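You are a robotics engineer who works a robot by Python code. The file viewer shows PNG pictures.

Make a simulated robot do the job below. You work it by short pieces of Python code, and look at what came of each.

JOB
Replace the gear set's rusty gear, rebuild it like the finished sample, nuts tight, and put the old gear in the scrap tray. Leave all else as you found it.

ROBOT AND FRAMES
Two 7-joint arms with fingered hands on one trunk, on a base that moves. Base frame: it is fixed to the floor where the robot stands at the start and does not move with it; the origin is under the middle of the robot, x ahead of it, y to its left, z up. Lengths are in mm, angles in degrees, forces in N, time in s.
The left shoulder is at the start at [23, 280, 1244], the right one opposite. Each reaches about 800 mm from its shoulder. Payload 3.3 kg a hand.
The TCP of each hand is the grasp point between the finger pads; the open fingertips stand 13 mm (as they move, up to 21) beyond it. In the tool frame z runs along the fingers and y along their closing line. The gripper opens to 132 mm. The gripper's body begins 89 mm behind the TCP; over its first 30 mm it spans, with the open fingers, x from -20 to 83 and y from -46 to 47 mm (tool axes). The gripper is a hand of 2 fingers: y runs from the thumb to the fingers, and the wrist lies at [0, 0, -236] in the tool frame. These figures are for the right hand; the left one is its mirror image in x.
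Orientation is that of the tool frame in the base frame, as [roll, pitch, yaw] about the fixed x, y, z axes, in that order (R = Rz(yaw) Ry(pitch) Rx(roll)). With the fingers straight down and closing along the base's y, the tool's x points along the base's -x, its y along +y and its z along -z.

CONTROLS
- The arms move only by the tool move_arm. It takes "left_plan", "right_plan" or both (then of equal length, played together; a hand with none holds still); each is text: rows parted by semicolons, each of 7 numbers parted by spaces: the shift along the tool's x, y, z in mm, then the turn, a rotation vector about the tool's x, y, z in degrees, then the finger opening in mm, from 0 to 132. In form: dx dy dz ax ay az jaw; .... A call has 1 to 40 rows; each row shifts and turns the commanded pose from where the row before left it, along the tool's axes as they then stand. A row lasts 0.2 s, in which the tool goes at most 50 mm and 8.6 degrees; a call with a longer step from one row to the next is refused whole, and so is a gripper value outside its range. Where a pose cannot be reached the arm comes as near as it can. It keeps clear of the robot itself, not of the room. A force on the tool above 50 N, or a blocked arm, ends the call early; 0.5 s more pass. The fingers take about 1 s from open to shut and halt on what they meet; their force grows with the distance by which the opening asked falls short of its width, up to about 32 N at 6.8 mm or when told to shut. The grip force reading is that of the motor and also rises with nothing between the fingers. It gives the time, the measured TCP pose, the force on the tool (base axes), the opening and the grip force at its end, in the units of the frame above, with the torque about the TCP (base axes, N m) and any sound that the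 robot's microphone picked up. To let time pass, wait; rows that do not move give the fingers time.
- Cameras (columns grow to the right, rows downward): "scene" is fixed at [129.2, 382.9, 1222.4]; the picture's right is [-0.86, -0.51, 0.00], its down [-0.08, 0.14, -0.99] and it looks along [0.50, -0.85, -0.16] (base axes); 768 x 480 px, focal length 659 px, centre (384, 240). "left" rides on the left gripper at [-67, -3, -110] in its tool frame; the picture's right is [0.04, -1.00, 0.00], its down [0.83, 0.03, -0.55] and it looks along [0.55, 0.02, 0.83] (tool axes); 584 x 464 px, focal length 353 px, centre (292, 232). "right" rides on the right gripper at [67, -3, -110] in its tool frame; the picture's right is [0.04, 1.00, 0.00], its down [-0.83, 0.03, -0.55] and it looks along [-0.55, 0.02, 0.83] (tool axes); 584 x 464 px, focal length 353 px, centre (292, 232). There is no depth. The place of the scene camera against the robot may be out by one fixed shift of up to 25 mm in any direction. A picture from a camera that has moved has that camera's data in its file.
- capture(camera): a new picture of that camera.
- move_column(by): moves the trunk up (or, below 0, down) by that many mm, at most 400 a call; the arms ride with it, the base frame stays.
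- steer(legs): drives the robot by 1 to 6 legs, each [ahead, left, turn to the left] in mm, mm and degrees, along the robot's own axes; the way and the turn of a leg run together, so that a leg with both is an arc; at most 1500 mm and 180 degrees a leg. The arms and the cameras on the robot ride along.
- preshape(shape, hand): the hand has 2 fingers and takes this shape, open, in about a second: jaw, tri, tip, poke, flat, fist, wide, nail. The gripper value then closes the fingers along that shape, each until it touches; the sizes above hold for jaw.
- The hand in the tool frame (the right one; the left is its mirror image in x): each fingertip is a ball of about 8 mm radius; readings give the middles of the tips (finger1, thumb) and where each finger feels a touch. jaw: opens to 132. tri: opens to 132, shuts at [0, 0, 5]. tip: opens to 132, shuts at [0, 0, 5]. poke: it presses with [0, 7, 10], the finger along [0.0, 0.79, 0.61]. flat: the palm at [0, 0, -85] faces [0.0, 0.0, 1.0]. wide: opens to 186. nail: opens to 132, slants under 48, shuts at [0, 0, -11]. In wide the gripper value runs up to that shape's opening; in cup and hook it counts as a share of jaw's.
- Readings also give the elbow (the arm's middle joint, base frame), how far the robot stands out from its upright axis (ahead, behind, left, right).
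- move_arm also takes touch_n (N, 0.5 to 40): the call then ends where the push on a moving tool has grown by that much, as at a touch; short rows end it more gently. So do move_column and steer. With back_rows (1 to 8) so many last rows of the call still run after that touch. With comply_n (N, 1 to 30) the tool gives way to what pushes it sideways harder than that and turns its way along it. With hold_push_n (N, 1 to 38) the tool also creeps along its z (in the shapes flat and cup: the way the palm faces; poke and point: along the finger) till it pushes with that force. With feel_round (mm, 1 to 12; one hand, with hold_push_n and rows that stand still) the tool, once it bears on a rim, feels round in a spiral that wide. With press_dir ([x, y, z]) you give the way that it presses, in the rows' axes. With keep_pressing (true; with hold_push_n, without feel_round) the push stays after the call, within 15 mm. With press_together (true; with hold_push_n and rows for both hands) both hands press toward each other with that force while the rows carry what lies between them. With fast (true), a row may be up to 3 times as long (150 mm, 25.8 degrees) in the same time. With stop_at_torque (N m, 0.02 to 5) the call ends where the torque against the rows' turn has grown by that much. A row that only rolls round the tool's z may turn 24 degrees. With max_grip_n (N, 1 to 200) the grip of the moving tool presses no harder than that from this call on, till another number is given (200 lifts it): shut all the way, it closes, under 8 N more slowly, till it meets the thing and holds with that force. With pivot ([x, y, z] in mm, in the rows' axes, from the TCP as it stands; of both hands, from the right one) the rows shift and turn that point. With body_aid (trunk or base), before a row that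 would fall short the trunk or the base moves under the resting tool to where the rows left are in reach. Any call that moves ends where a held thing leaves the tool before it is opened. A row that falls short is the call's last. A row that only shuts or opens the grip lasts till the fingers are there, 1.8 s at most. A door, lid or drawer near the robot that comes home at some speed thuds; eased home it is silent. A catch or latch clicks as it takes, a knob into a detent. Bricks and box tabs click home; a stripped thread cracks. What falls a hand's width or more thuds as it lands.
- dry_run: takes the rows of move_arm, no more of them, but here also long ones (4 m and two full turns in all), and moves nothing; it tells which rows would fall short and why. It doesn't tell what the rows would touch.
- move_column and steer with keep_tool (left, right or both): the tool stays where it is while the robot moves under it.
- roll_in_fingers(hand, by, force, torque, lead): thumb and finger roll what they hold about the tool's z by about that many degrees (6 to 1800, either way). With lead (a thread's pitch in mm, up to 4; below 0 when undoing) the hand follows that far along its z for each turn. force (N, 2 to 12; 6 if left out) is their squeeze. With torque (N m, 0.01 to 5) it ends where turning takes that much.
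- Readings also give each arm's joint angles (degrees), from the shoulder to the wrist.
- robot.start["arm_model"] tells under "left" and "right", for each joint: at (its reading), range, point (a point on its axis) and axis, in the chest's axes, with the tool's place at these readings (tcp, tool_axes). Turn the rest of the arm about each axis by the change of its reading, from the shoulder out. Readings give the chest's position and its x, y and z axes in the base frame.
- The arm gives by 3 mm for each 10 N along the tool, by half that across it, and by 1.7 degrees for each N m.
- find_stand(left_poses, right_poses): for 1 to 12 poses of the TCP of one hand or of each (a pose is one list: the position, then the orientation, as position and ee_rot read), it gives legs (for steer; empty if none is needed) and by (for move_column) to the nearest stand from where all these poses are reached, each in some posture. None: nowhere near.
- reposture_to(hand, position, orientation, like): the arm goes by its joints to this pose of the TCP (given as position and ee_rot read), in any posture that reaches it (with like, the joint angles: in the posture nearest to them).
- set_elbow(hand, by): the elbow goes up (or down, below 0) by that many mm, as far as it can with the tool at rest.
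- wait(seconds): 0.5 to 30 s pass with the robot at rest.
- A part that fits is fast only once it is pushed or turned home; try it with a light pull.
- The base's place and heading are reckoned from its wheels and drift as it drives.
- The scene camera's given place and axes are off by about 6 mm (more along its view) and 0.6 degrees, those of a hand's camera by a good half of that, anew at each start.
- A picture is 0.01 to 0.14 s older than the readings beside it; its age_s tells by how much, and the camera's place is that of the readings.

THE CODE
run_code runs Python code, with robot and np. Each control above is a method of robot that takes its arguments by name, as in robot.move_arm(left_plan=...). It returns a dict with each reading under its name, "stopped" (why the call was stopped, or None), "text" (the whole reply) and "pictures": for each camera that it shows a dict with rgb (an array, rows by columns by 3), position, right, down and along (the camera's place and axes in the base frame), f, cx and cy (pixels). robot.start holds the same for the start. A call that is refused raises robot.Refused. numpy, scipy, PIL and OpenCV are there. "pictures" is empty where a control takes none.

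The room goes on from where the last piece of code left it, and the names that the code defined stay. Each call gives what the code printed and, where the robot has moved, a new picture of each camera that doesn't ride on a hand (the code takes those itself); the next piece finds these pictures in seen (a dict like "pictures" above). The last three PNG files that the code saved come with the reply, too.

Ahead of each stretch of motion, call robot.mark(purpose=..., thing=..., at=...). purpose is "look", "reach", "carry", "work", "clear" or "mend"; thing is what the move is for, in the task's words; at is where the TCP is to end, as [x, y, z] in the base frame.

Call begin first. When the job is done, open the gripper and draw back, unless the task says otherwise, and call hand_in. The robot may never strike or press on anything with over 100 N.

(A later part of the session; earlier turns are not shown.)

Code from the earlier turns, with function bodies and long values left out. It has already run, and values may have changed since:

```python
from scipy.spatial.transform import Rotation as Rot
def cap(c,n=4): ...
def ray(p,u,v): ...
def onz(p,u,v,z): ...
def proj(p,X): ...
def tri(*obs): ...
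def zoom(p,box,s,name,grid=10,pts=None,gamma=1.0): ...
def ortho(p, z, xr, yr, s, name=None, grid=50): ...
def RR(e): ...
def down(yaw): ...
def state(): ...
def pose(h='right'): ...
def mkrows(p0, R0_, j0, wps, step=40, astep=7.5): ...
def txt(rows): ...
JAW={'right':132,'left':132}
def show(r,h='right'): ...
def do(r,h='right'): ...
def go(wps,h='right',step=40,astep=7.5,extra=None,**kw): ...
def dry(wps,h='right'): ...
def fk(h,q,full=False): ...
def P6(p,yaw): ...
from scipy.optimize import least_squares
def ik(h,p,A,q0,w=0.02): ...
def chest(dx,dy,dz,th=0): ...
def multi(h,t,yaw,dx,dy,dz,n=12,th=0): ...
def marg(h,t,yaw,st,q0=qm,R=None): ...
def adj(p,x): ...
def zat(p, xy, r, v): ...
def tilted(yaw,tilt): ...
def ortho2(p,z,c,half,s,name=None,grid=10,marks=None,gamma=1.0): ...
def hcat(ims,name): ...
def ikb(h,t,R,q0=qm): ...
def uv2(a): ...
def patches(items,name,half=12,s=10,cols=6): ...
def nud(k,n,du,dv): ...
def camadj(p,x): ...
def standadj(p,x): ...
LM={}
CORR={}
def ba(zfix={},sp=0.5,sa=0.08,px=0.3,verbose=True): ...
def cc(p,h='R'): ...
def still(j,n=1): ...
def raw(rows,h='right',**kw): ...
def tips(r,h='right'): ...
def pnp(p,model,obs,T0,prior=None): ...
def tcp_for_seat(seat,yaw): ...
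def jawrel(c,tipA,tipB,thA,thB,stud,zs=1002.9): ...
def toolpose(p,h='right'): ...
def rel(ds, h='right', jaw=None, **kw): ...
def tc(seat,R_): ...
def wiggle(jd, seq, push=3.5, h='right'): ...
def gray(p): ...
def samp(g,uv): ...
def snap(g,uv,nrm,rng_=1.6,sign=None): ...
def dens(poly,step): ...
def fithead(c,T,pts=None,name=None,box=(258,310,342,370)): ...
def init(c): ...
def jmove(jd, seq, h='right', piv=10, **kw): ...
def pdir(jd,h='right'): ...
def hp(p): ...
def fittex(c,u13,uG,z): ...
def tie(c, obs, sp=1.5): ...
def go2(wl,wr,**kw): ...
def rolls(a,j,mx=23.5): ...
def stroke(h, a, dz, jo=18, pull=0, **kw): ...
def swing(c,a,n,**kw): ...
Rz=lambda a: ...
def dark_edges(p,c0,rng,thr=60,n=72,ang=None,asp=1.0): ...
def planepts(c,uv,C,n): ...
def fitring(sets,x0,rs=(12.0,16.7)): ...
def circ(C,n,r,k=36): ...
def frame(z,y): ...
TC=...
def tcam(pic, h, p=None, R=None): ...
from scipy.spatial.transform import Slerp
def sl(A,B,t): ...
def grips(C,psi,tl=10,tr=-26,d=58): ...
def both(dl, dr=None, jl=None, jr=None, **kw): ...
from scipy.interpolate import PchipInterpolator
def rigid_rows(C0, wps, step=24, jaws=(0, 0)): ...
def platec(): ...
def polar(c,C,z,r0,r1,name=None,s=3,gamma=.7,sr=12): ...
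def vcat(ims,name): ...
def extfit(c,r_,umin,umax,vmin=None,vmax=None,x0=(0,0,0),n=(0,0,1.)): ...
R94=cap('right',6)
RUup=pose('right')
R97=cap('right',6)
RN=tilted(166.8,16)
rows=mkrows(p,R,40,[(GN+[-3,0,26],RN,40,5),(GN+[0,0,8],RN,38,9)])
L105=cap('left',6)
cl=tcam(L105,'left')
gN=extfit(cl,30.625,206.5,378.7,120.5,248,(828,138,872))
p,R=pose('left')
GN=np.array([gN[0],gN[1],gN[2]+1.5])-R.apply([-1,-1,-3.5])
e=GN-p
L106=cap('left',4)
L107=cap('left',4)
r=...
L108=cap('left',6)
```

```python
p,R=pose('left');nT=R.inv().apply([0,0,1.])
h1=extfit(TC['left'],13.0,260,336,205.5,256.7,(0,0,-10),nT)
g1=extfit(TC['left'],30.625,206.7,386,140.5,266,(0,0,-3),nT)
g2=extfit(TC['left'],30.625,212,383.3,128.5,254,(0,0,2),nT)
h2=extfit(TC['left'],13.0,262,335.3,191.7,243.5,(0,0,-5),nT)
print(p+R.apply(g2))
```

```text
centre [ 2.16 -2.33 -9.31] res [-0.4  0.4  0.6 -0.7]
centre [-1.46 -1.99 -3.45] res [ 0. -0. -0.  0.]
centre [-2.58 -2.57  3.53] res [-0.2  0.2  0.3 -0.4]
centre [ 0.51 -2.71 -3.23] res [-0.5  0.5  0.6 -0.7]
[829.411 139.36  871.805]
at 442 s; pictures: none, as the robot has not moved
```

```python
r=rel([([0,0,0],1),([0.3,0.6,-8],4)],'left',jaw=32,touch_n=2.5) if False else None
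r=rel([([0,0,0],2),([-0.3,1.2,-4],2)],'left',jaw=32)
r=rel([([0,0,-5],3)],'left',touch_n=2.5);tips(r,'left')
r=raw(still(0,3),'left',max_grip_n=200,hold_push_n=4);tips(r,'left')
L109=cap('left',4);zoom(L109,(180,100,420,300),4,'a.png',grid=10)
if 12<r['left_opening']<28:
    r=rel([([0,0,12],4),([0,0,0],2)],'left');tips(r,'left')
L110=cap('left',6);zoom(L110,(180,100,420,300),4,'b.png',grid=10)
```

```text
t 444.2 stop: None | p [828.4, 139.5, 873.2] rot [180.0, -15.9, -13.4] F [-0.7, -0.2, 0.9] T [0.0, -0.01, -0.01] open 31.9 grip 0.0 q [75.9, 12.6, -113.6, 19.4, -49.5, 20.1, 0.0]
    left joints allow a turn about the tool's z of: [200.0, -170.0]
t 445.4 stop: stopped in row 3 (left hand): the force on the tool changed by as much as was asked; the commanded pose now lies on the row's line, as far along as the tool got | p [829.5, 138.6, 870.2] rot [180.0, -15.8, -13.4] F [0.4, -0.9, 0.2] T [-0.04, 0.02, 0.03] open 31.9 grip 0.1 q [75.5, 11.5, -116.5, 17.8, -48.1, 22.6, 1.6]
    left joints allow a turn about the tool's z of: [200.0, -170.0] / stopped in row 3 (left hand): the force on the tool changed by as much as was asked; the commanded pose now lies on the row's line, as far along as the tool got
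{'left_fingertips': [[0.0, 24.0, -11.0], [0.0, -24.7, -11.1]], 'left_touch': [[-4.6, 19.2, -2.3], None]}
t 447.2 stop: None | p [829.1, 139.6, 869.5] rot [-179.9, -15.9, -13.4] F [-2.3, -0.6, 3.5] T [0.0, -0.06, 0.0] open 20.5 grip 31.9 q [75.2, 11.0, -118.4, 17.0, -47.0, 24.1, 2.9]
    left joints allow a turn about the tool's z of: [200.0, -170.0]
{'left_fingertips': [[-0.6, 17.5, -12.3], [0.2, -19.1, -12.1]], 'left_touch': [[2.0, 12.4, -6.8], [1.8, -12.5, -6.2]]}
t 448.7 stop: None | p [830.5, 138.9, 881.8] rot [180.0, -15.8, -13.4] F [0.1, 0.8, -3.4] T [0.03, 0.03, 0.01] open 18.6 grip 32.0 q [76.8, 13.5, -111.6, 20.9, -51.0, 18.4, -1.0]
    left joints allow a turn about the tool's z of: [200.0, -170.0]
{'left_fingertips': [[-0.3, 16.5, -10.8], [0.2, -19.1, -12.1]], 'left_touch': [[2.5, 11.5, -5.4], [2.1, -13.4, -7.8]]}
at 449 s; pictures: scene, a.png, b.png
```

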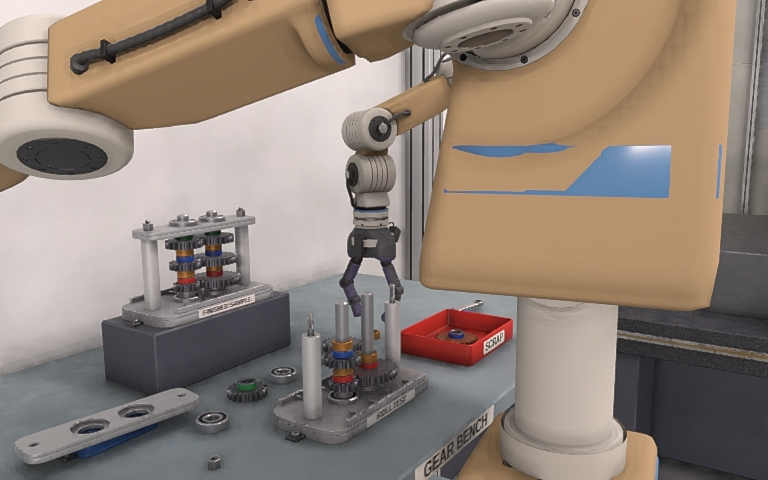

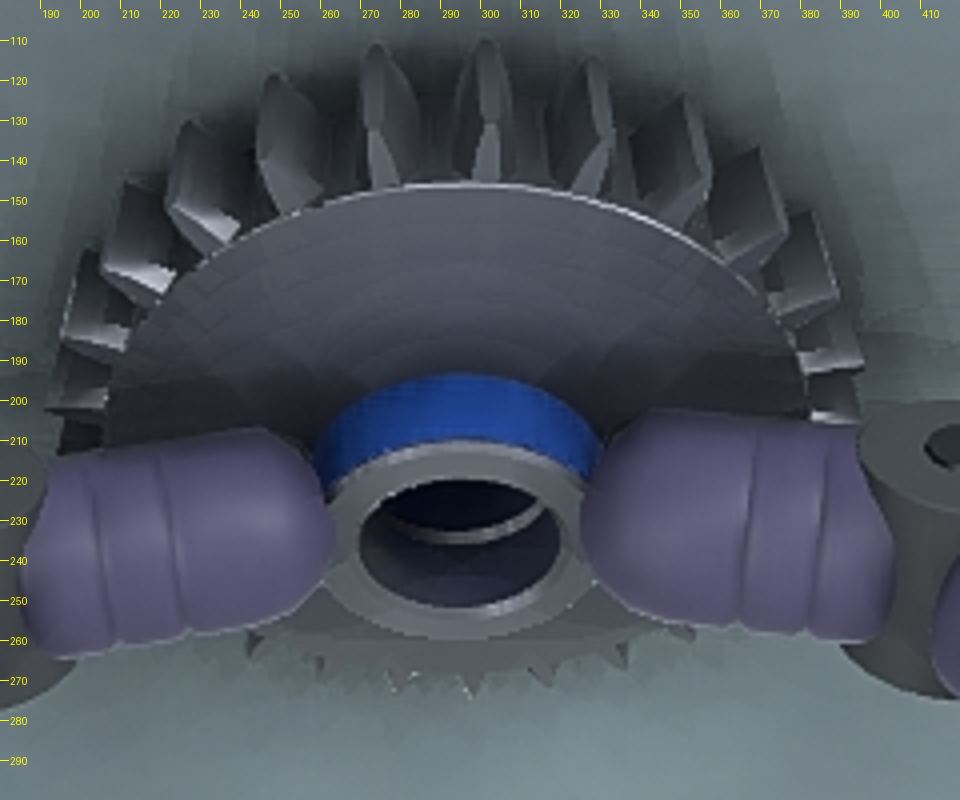

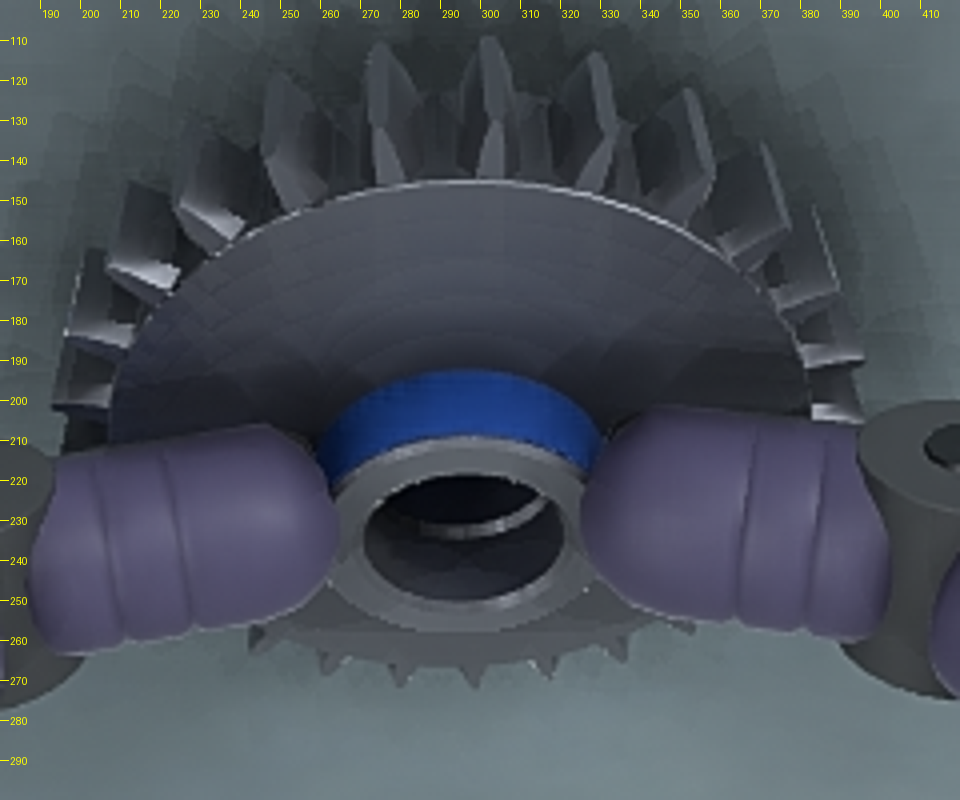

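```python
p,R=pose('left');nT=R.inv().apply([0,0,1.])
gT=extfit(TC['left'],30.625,206.3,383.3,144.3,266,(0,0,-3),nT)
hT=extfit(TC['left'],8.6,271,321,218.5,250,(0,0,-10),nT)
c=tcam(L110,'left');G=p+R.apply(gT);print(G,p+R.apply(hT))
vcat([polar(c,G,G[2],26,40,s=4)],'b.png')
lean=np.degrees(np.arccos(-R.apply([0,0,1])[2]));x_=R.apply([1,0,0]);yaw0=(np.degrees(np.arctan2(x_[1],x_[0]))+180)%360;print(lean,yaw0)
```

```text
centre [ 0.01 -1.42 -2.02] res [ 0.3 -0.3 -0.4  0.6]
centre [ 4.11 -1.6  -7.6 ] res [ 0.2 -0.2 -0.3  0.3]
[830.298 140.405 883.747] [832.707 140.02  890.228]
15.800000000000017 166.6
at 449 s; pictures: b.png
```

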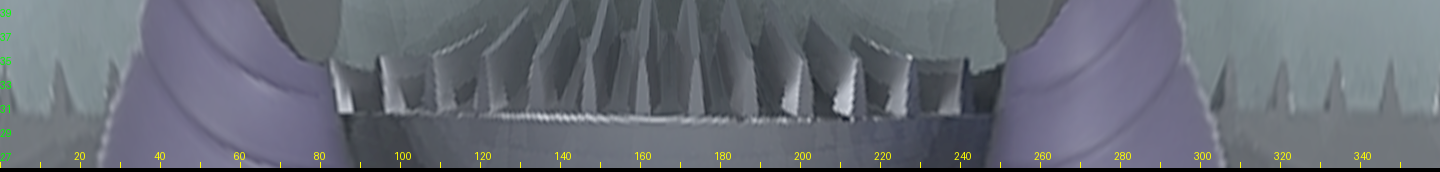

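```python
gT=np.array([0,-1.4,-2.3]);RS=tilted(113.4,15.8)
PS=np.array([572.1,-311.8,1025])-RS.apply(gT);print(PS)
robot.mark(purpose='carry',thing='new gear',at=(PS-[0,0,90]).round(1).tolist())
def smooth(h,wps,step=30,astep=7.0,jaw=None):
    # one flowing path through (pos,Rot) points, eased at both ends
    p0,R0_=pose(h);j0=JAW[h];P=np.array([p0]+[w[0] for w in wps],float);Rs=[R0_]+[w[1] for w in wps]
    J=[j0]+[w[2] if len(w)>2 else j0 for w in wps]
    s=np.r_[0,np.cumsum([max(np.linalg.norm(P[i+1]-P[i]),np.degrees((Rs[i].inv()*Rs[i+1]).magnitude())*step/astep) for i in range(len(wps))])]
    f=PchipInterpolator(s,P);S_=Slerp(s,Rot.concatenate(Rs));n=int(np.ceil(s[-1]/step))+2
    w=np.ones(n);w[0]=w[-1]=.35;w[1]=w[-2]=.7;ss=np.minimum(np.cumsum(w)/w.sum()*s[-1],s[-1])
    rows=[];p,R=p0,R0_
    for t in ss:
        q=f(t);Q=S_([t])[0];rows.append(list(R.inv().apply(q-p))+list(np.degrees((R.inv()*Q).as_rotvec()))+[float(np.interp(t,s,J))]);p,R=q,Q
    return rows
rows=smooth('left',[((805,105,935),tilted(160,15.8)),((710,-50,1015),tilted(140,15.8)),((615,-230,1036),tilted(120,15.8)),(PS+[2,8,7],RS),(PS,RS)],step=28)
print(len(rows));print(robot.dry_run(left_plan=txt(rows))['text'])
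```

```text
[ 571.064 -312.931 1022.787]
23
every row is in reach
left fingertips at the last pose, as now bent (base frame): [[552.0, -318.0, 1032.0], [585.0, -303.0, 1033.0]]
at 449 s; pictures: scene
```

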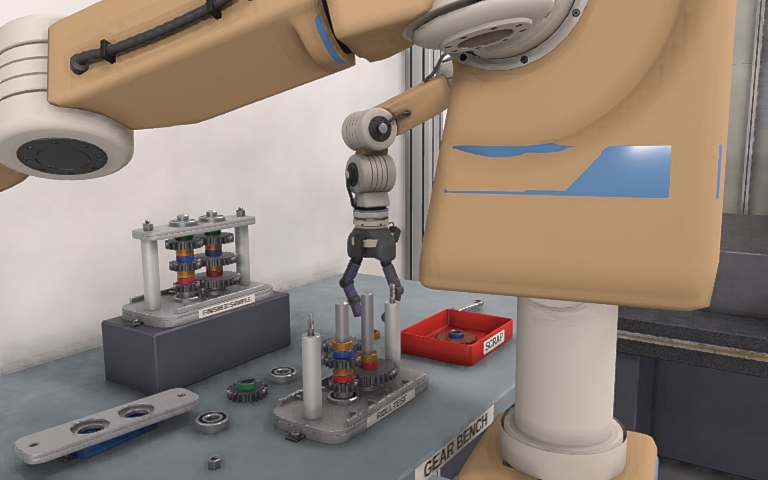

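```python
r=raw(rows,'left');tips(r,'left')
L111=cap('left',6);S111=cap('scene',6);R111=cap('right',4);c=tcam(L111,'left')
zoom(L111,(120,0,480,360),3,'a.png',grid=20,pts=proj(c,[LM[k] for k in('shL','shR','studL','studR')]))
zoom(S111,(300,240,440,400),6.5,'b.png',grid=10)
zoom(R111,(292,240,584,464),3.5,'c.png',grid=20)
```

```text
t 454.2 stop: None | p [569.5, -313.1, 1020.8] rot [-179.9, -15.9, -66.6] F [0.1, -0.8, -3.6] T [0.02, 0.01, 0.02] open 18.0 grip 32.9 q [96.9, -15.7, -95.8, 96.2, -69.5, -4.8, 39.0]
    left joints allow a turn about the tool's z of: [70.0, -140.0]
{'left_fingertips': [[-0.3, 16.5, -10.8], [0.2, -19.1, -12.1]], 'left_touch': [[2.1, 12.1, -5.0], [2.1, -14.6, -4.8]]}
at 454 s; pictures: scene, a.png, b.png, c.png
```

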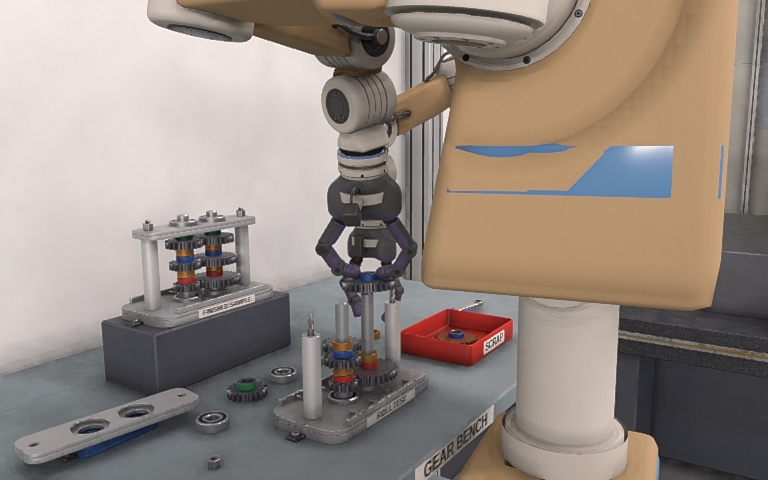

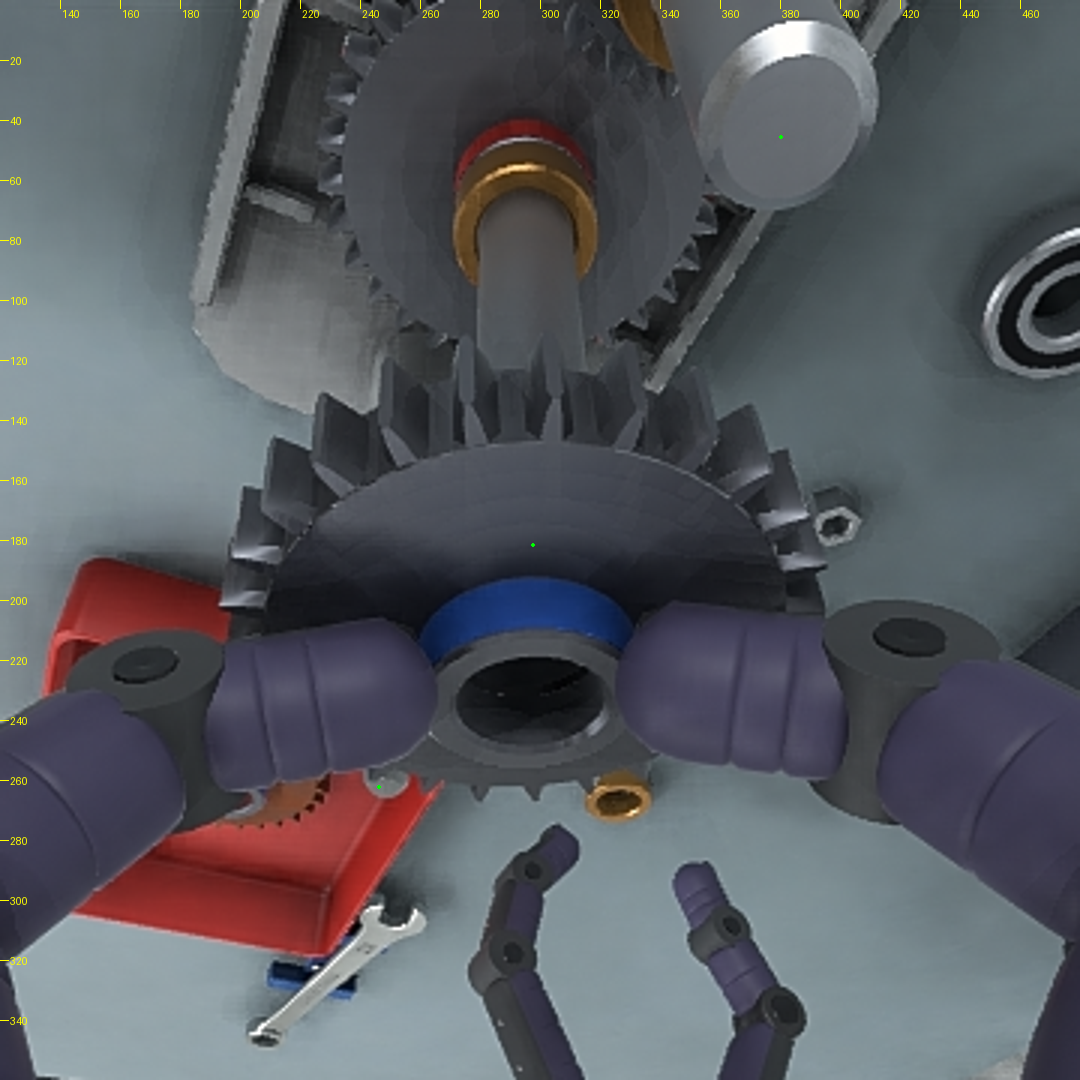

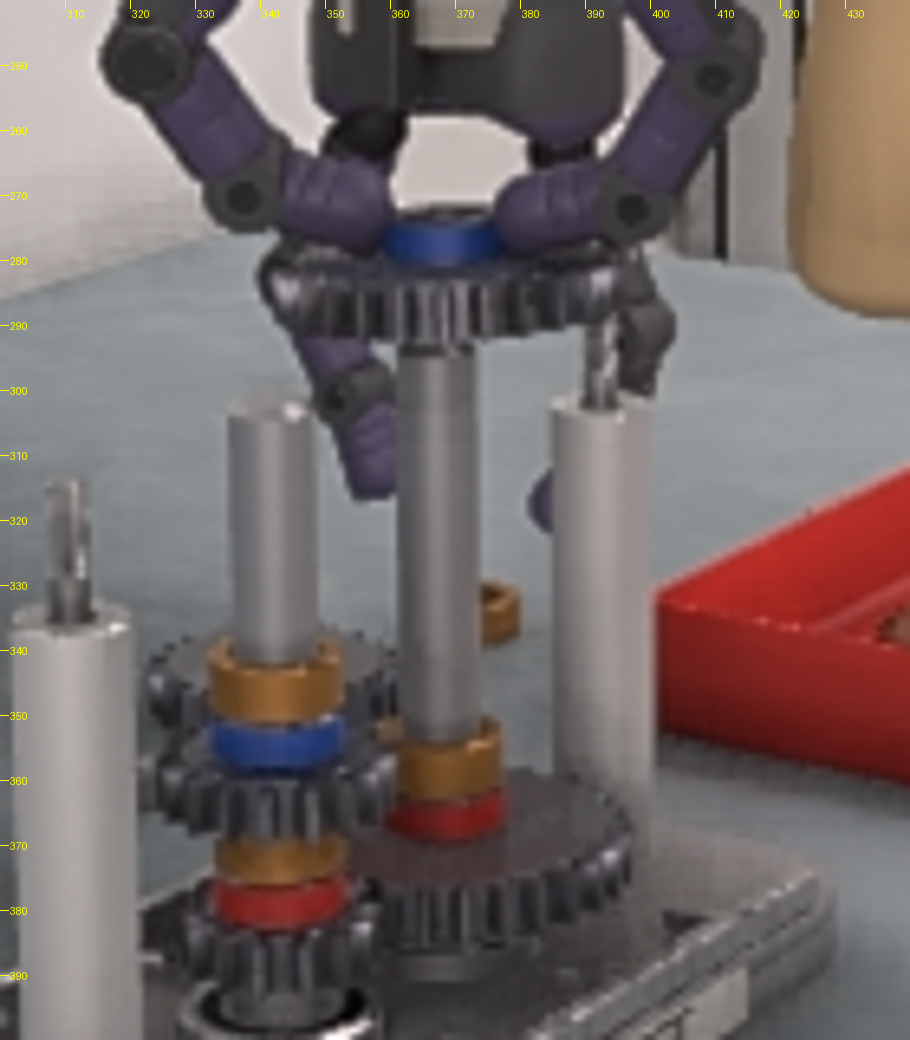

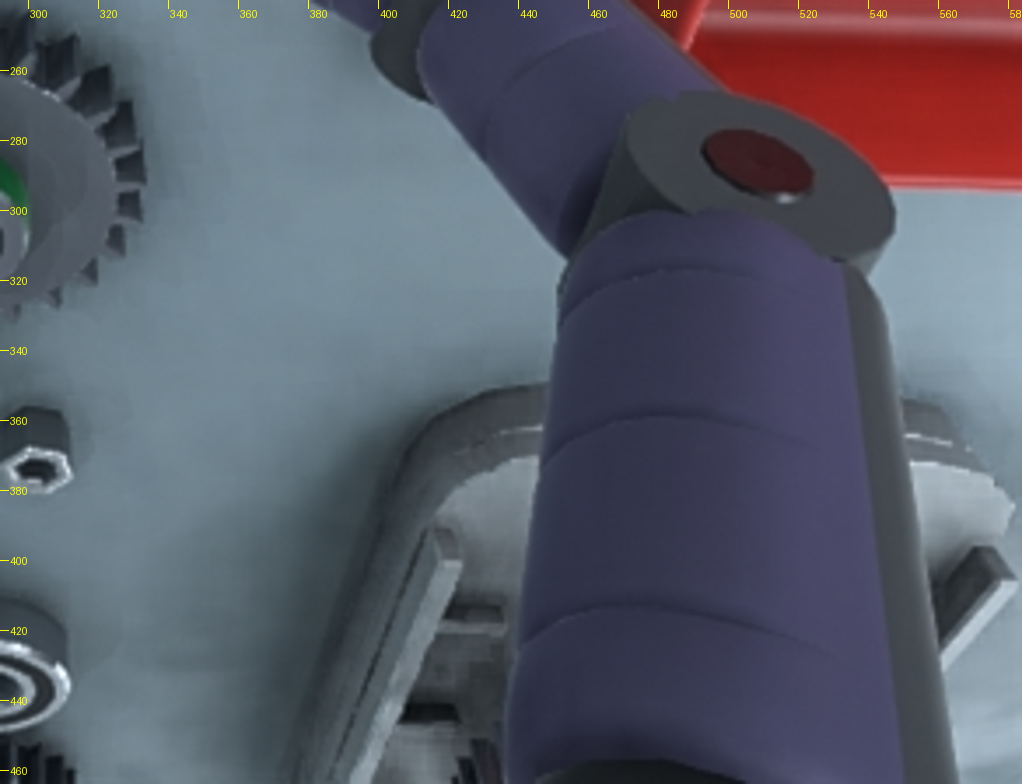

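```python
zoom(L111,(195,130,400,280),5.5,'a.png',grid=10,gamma=.6)
zoom(L110,(195,130,400,280),5.5,'b.png',grid=10,gamma=.6)
```

```text
at 454 s; pictures: a.png, b.png
```

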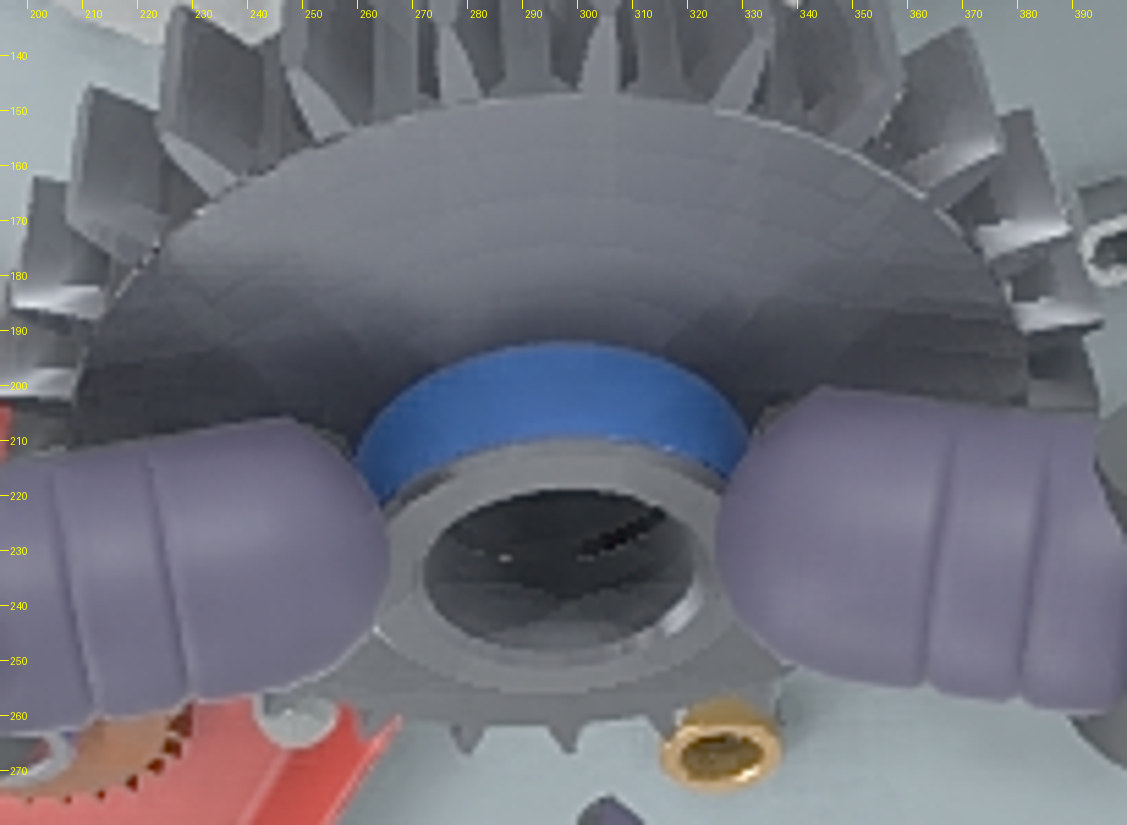

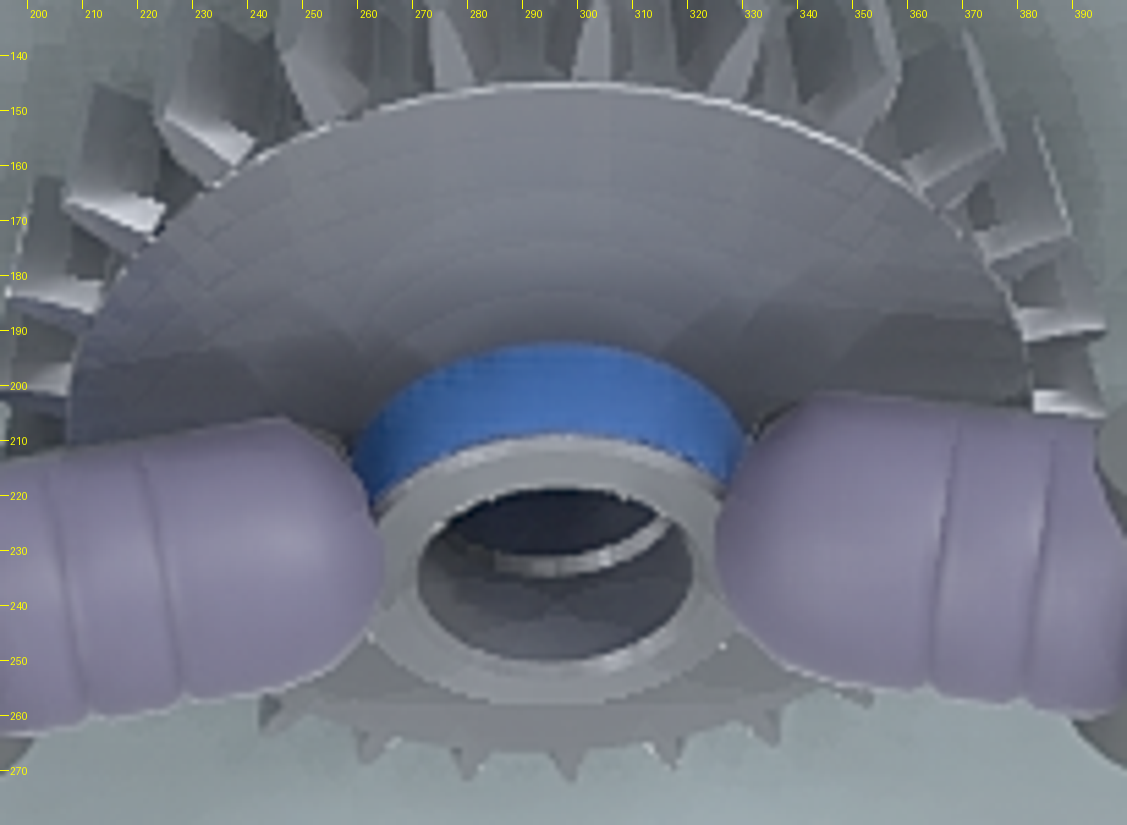

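```python
def gearpose(c,sets,x0=(0,-1.4,-2.3),n0=(0.27,0,-0.96)):
    # sets: (points uv, radius, height above the face)
    def nn(x):
        n=np.array([x[3],x[4],-1.]);return n/np.linalg.norm(n)
    def f(x):
        n=nn(x);res=[]
        for uv,r_,h_ in sets:
            C=x[:3]+h_*n;E=proj(c,circ(C,n,r_,720))
            for q in uv:
                d=np.linalg.norm(E-q,axis=1);i=d.argmin();t=E[(i+1)%720]-E[i-1];t/=np.linalg.norm(t);v=q-E[i];res.append(t[0]*v[1]-t[1]*v[0])
        return res
    s=least_squares(f,np.r_[x0,n0[0]/-n0[2],n0[1]/-n0[2]]+1e-3,diff_step=1e-3,x_scale=[1,1,1,.05,.05],jac='3-point')
    print('centre',s.x[:3].round(2),'n',nn(s.x).round(3),'rms',np.std(s.fun).round(2));return s.x[:3],nn(s.x)
Z=lambda L_,o=(195,130),s=5.5:[np.array(q)/s+o for q in L_]
A=[(Z([(68,420),(105,310),(155,237),(235,172),(360,110),(470,86),(570,81),(710,97),(860,148),(925,197),(985,258),(1030,360),(420,742),(520,752),(620,747),(720,730)]),30.625,0),
   (Z([(355,460),(400,393),(470,355),(558,342),(650,358),(715,397),(746,435)]),13.2,0),
   (Z([(372,510),(450,455),(560,432),(660,449),(727,487)]),13.2,7.3),(Z([(450,690),(555,703),(660,687)]),12.5,8)]
B=[(Z([(78,400),(118,292),(160,245),(205,208),(260,172),(350,128),(480,99),(590,93),(720,105),(860,152),(925,197),(985,258),(1018,335),(420,725),(520,727),(620,718)]),30.625,0),
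   (Z([(360,455),(400,395),(470,357),(565,341),(660,360),(720,400),(750,432)]),13.2,0),
   (Z([(385,505),(450,462),(560,437),(660,450),(730,487)]),13.2,7.3),(Z([(450,678),(550,692),(650,678)]),12.5,8)]
gA,nA=gearpose(TC['left'],A);gB,nB=gearpose(TC['left'],B)
p,R=pose('left');print('level n',R.inv().apply([0,0,1.]),'A',R.apply(nA),'B',R.apply(nB))
c2=tie(c,{'shL':(383,42),'studR':(248.5,260.5)});d=c2['position']-c['position']
bot=p+d+R.apply(gB-12*nB);print('bore mouth',bot,'shaft',LM['shR'])
cS=dict(CORR['S0'],rgb=S111['rgb'])
pts=np.r_[circ(p+d+R.apply(gB+8*nB),R.apply(nB),13.2,24),circ(bot,R.apply(nB),35.6,54),circ(LM['shR']-[0,0,2],np.array([0,0,1.]),8,16)]
zoom(S111,(330,260,410,310),13,'b.png',grid=10,pts=proj(cS,pts))
```

```text
centre [-0.08 -1.7  -3.49] n [ 0.288 -0.006 -0.957] rms 1.11
centre [ 0.03 -1.72 -2.42] n [ 0.331 -0.028 -0.943] rms 1.21
level n [ 0.274 -0.002 -0.962] A [ 0.01  -0.012  1.   ] B [ 0.048 -0.045  0.998]
tie [-0.55 -0.86  0.79] res [ 0.2  0.1 -0.4 -0.2]
bore mouth [ 569.689 -312.168 1011.959] shaft [ 572.05  -311.813 1003.757]
at 454 s; pictures: b.png
```

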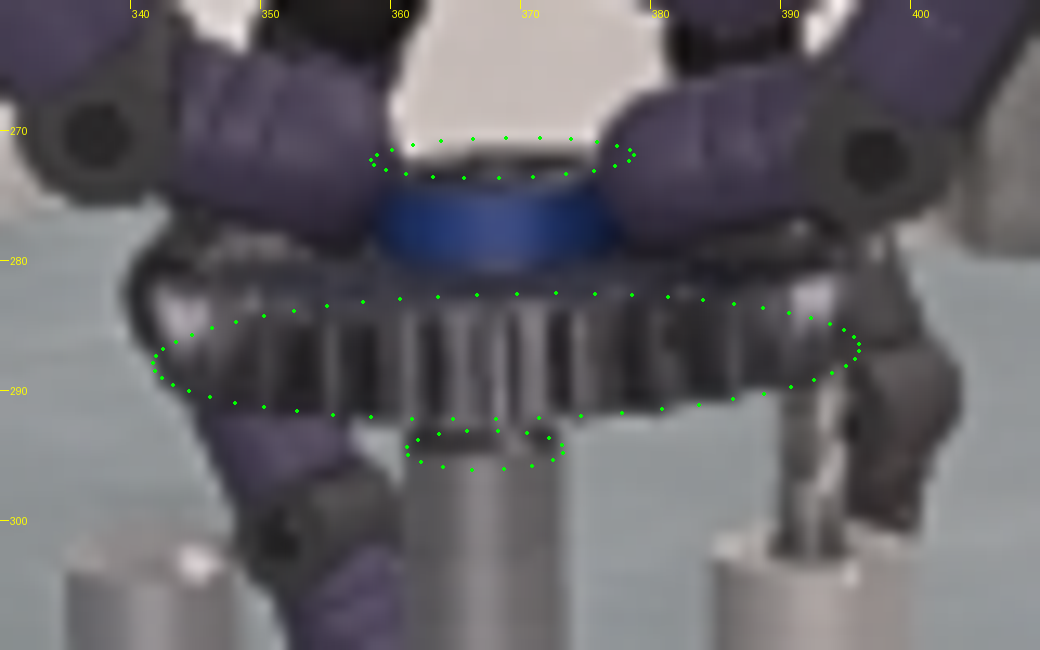

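```python
robot.mark(purpose='work',thing='new gear',at=[571,-313,934])
r=rel([([2.2,0.4,-4],1),([0,0,-12],4),([0,0,-24],4)],'left',touch_n=5);tips(r,'left')
L112=cap('left',6);S112=cap('scene',6);c=tcam(L112,'left')
zoom(L112,(120,0,480,360),3,'a.png',grid=20,pts=proj(c,[LM[k] for k in('shL','shR','studL','studR')]))
zoom(S112,(300,240,440,400),6.5,'b.png',grid=10)
```

```text
t 456.5 stop: None | p [570.4, -313.1, 981.4] rot [-179.9, -16.0, -66.6] F [0.7, 0.1, -1.4] T [-0.01, -0.05, 0.03] open 18.1 grip 32.2 q [91.9, -16.3, -100.6, 93.8, -66.0, -9.1, 36.1]
    left joints allow a turn about the tool's z of: [40.0, -140.0]
{'left_fingertips': [[-0.3, 16.5, -10.8], [0.2, -19.1, -12.1]], 'left_touch': [[1.7, 12.4, -5.4], [2.3, -13.3, -5.6]]}
at 457 s; pictures: scene, a.png, b.png
```

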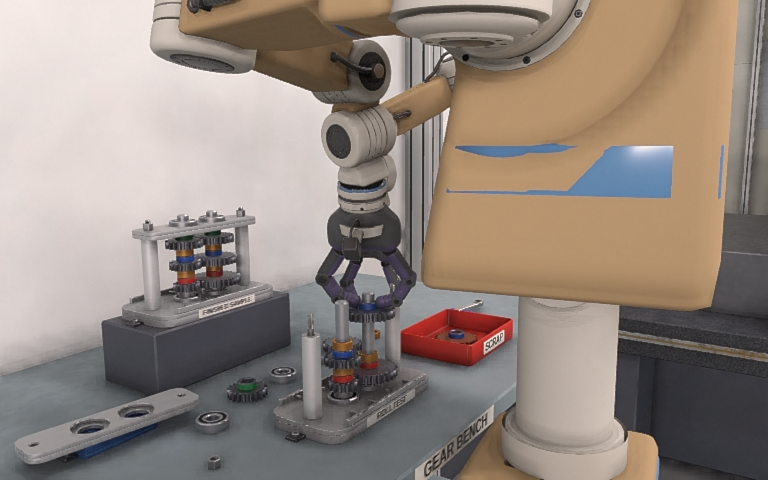

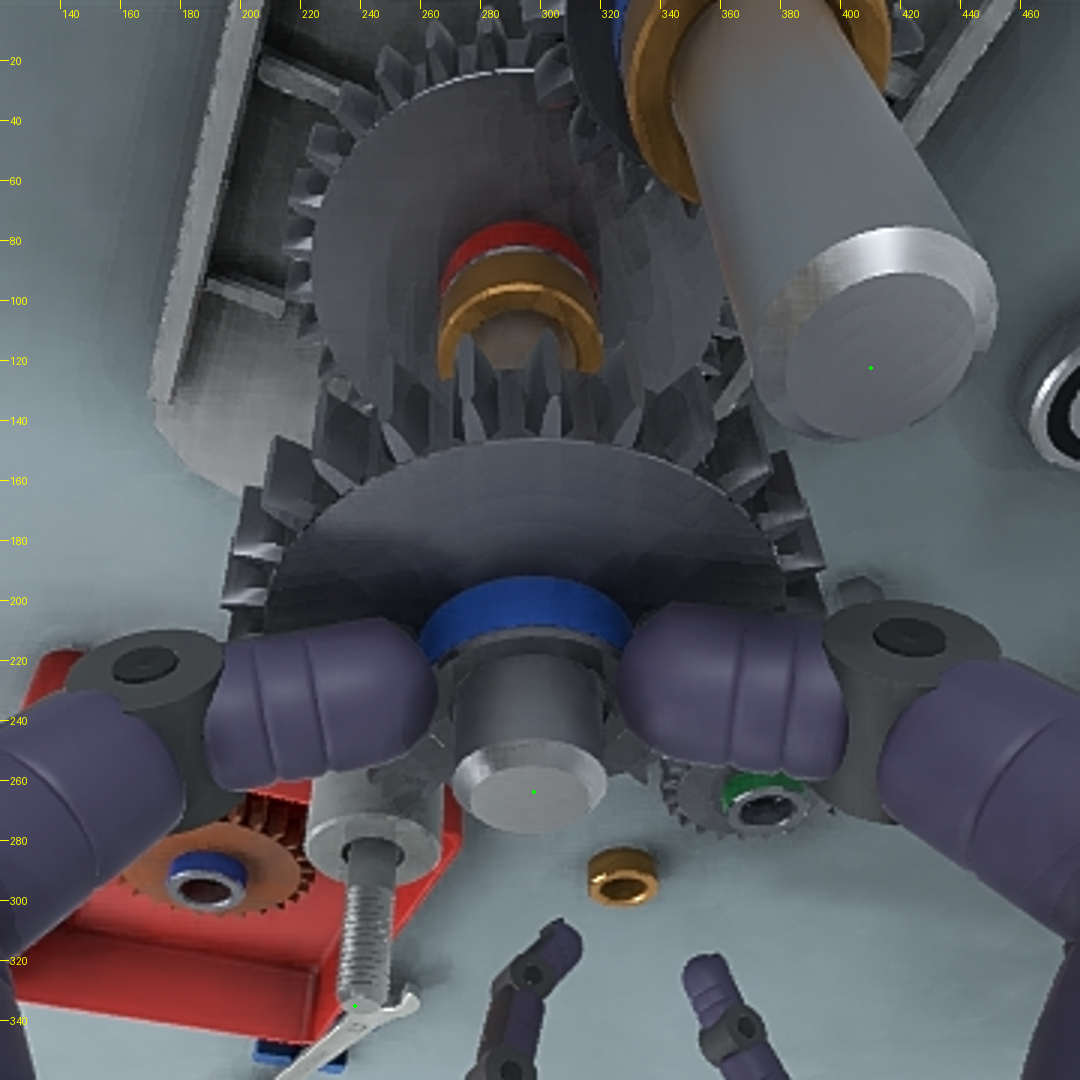

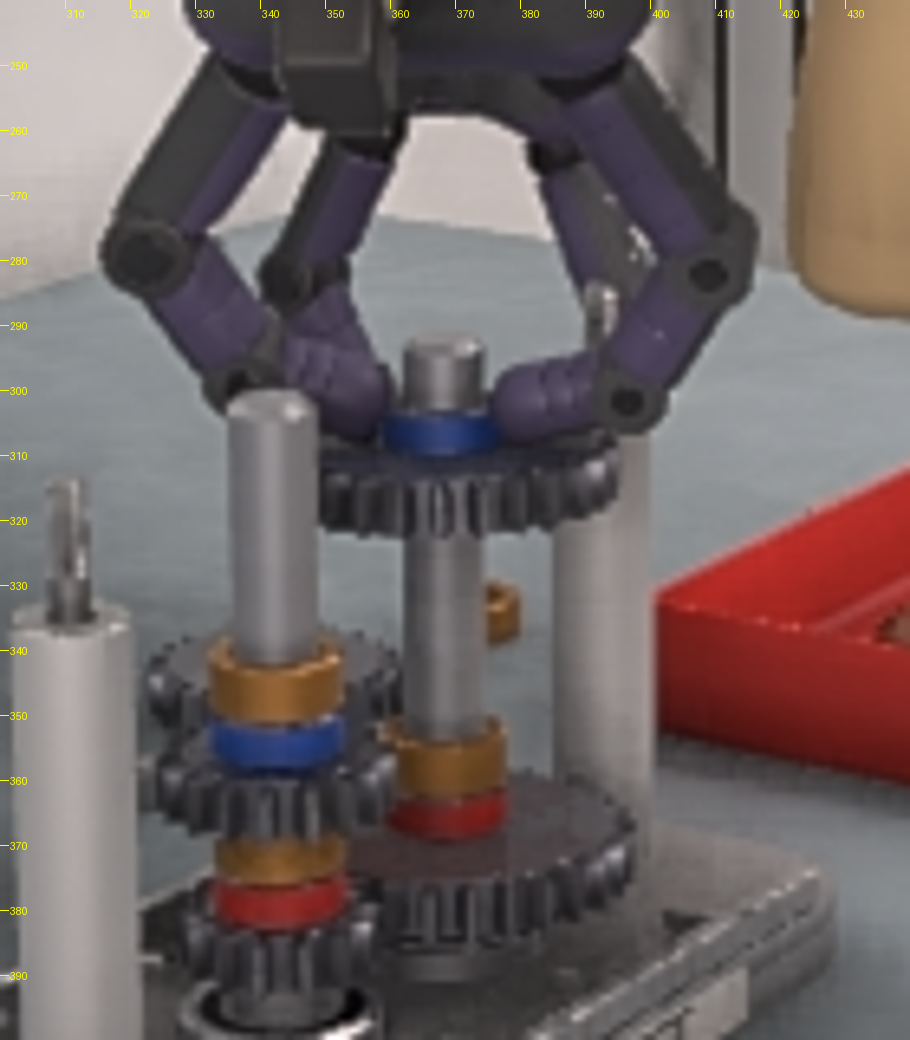

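```python
c2=tie(c,{'shL':(413.5,118.5),'studR':(241.5,334)});d=c2['position']-c['position']
p,R=pose('left');G=p+d+R.apply(gB);print(G)
im1=polar(c2,LM['shL'],935,14,28,s=4,gamma=.5);im2=polar(c2,G,G[2],26,40,s=4,gamma=.5)
c3=tcam(R97,'right',*RUup);im3=polar(c3,LM['shL'],935,14,28,s=4,gamma=.5)
c4=tcam(R94,'right');
vcat([im1,im2],'a.png')
zoom(L112,(280,0,380,100),9,'b.png',grid=10,gamma=.5,pts=proj(c2,[LM['shL']*[1,1,0]+[0,0,935]+23.5*np.r_[uv2(12.8+21.176*k)[:2],0] for k in range(17)]))
```

```text
tie [-0.68 -0.68  0.8 ] res [ 0.5  0.4 -1.1 -0.9]
[ 571.037 -312.519  984.543]
at 457 s; pictures: a.png, b.png
```

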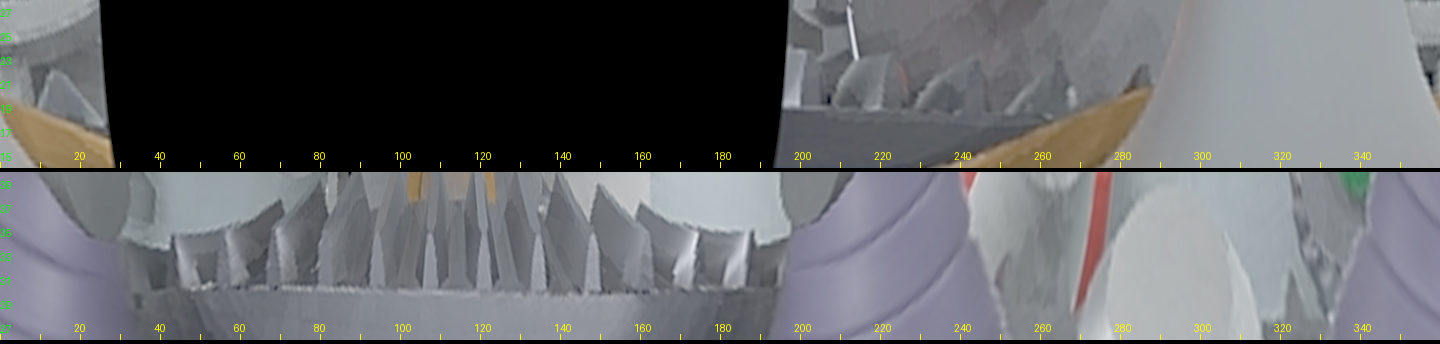

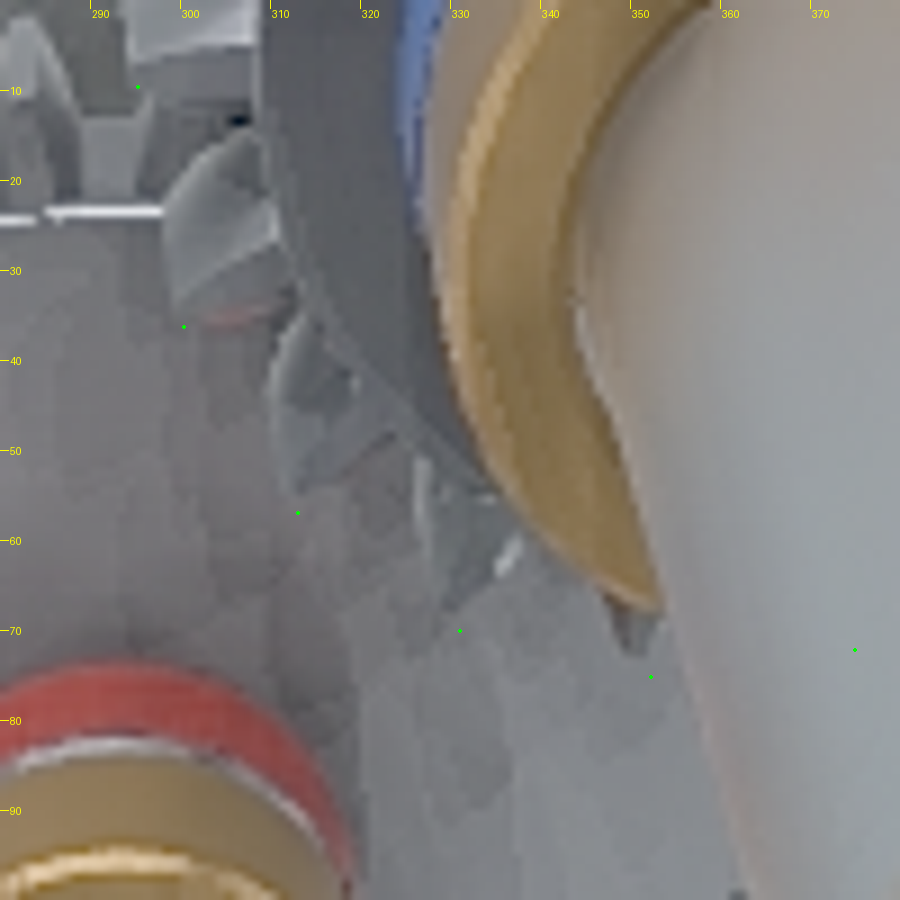

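```python
r=rel([([1.1,0.5,-8],1),([0,0,-27],4),([0,0,-18],6)],'left',touch_n=5);tips(r,'left')
L113=cap('left',6);S113=cap('scene',6);c=tcam(L113,'left')
zoom(L113,(120,0,480,360),3,'a.png',grid=20)
zoom(S113,(300,260,440,420),6.5,'b.png',grid=10)
```

```text
t 459.7 stop: stopped in row 11 (left hand): the force on the tool changed by as much as was asked; the commanded pose now lies on the row's line, as far along as the tool got | p [571.1, -312.8, 934.2] rot [-179.9, -15.9, -66.6] F [-0.7, 0.7, -1.9] T [-0.02, 0.0, 0.03] open 16.7 grip 32.2 q [85.7, -16.9, -106.4, 89.3, -61.3, -13.1, 31.3]
    left joints allow a turn about the tool's z of: [20.0, -150.0] / stopped in row 11 (left hand): the force on the tool changed by as much as was asked; the commanded pose now lies on the row's line, as far along as the tool got
{'left_fingertips': [[-0.3, 16.5, -10.8], [0.2, -19.1, -12.1]], 'left_touch': [[1.9, 12.1, -4.8], [2.1, -13.5, -5.6]]}
at 460 s; pictures: scene, a.png, b.png
```

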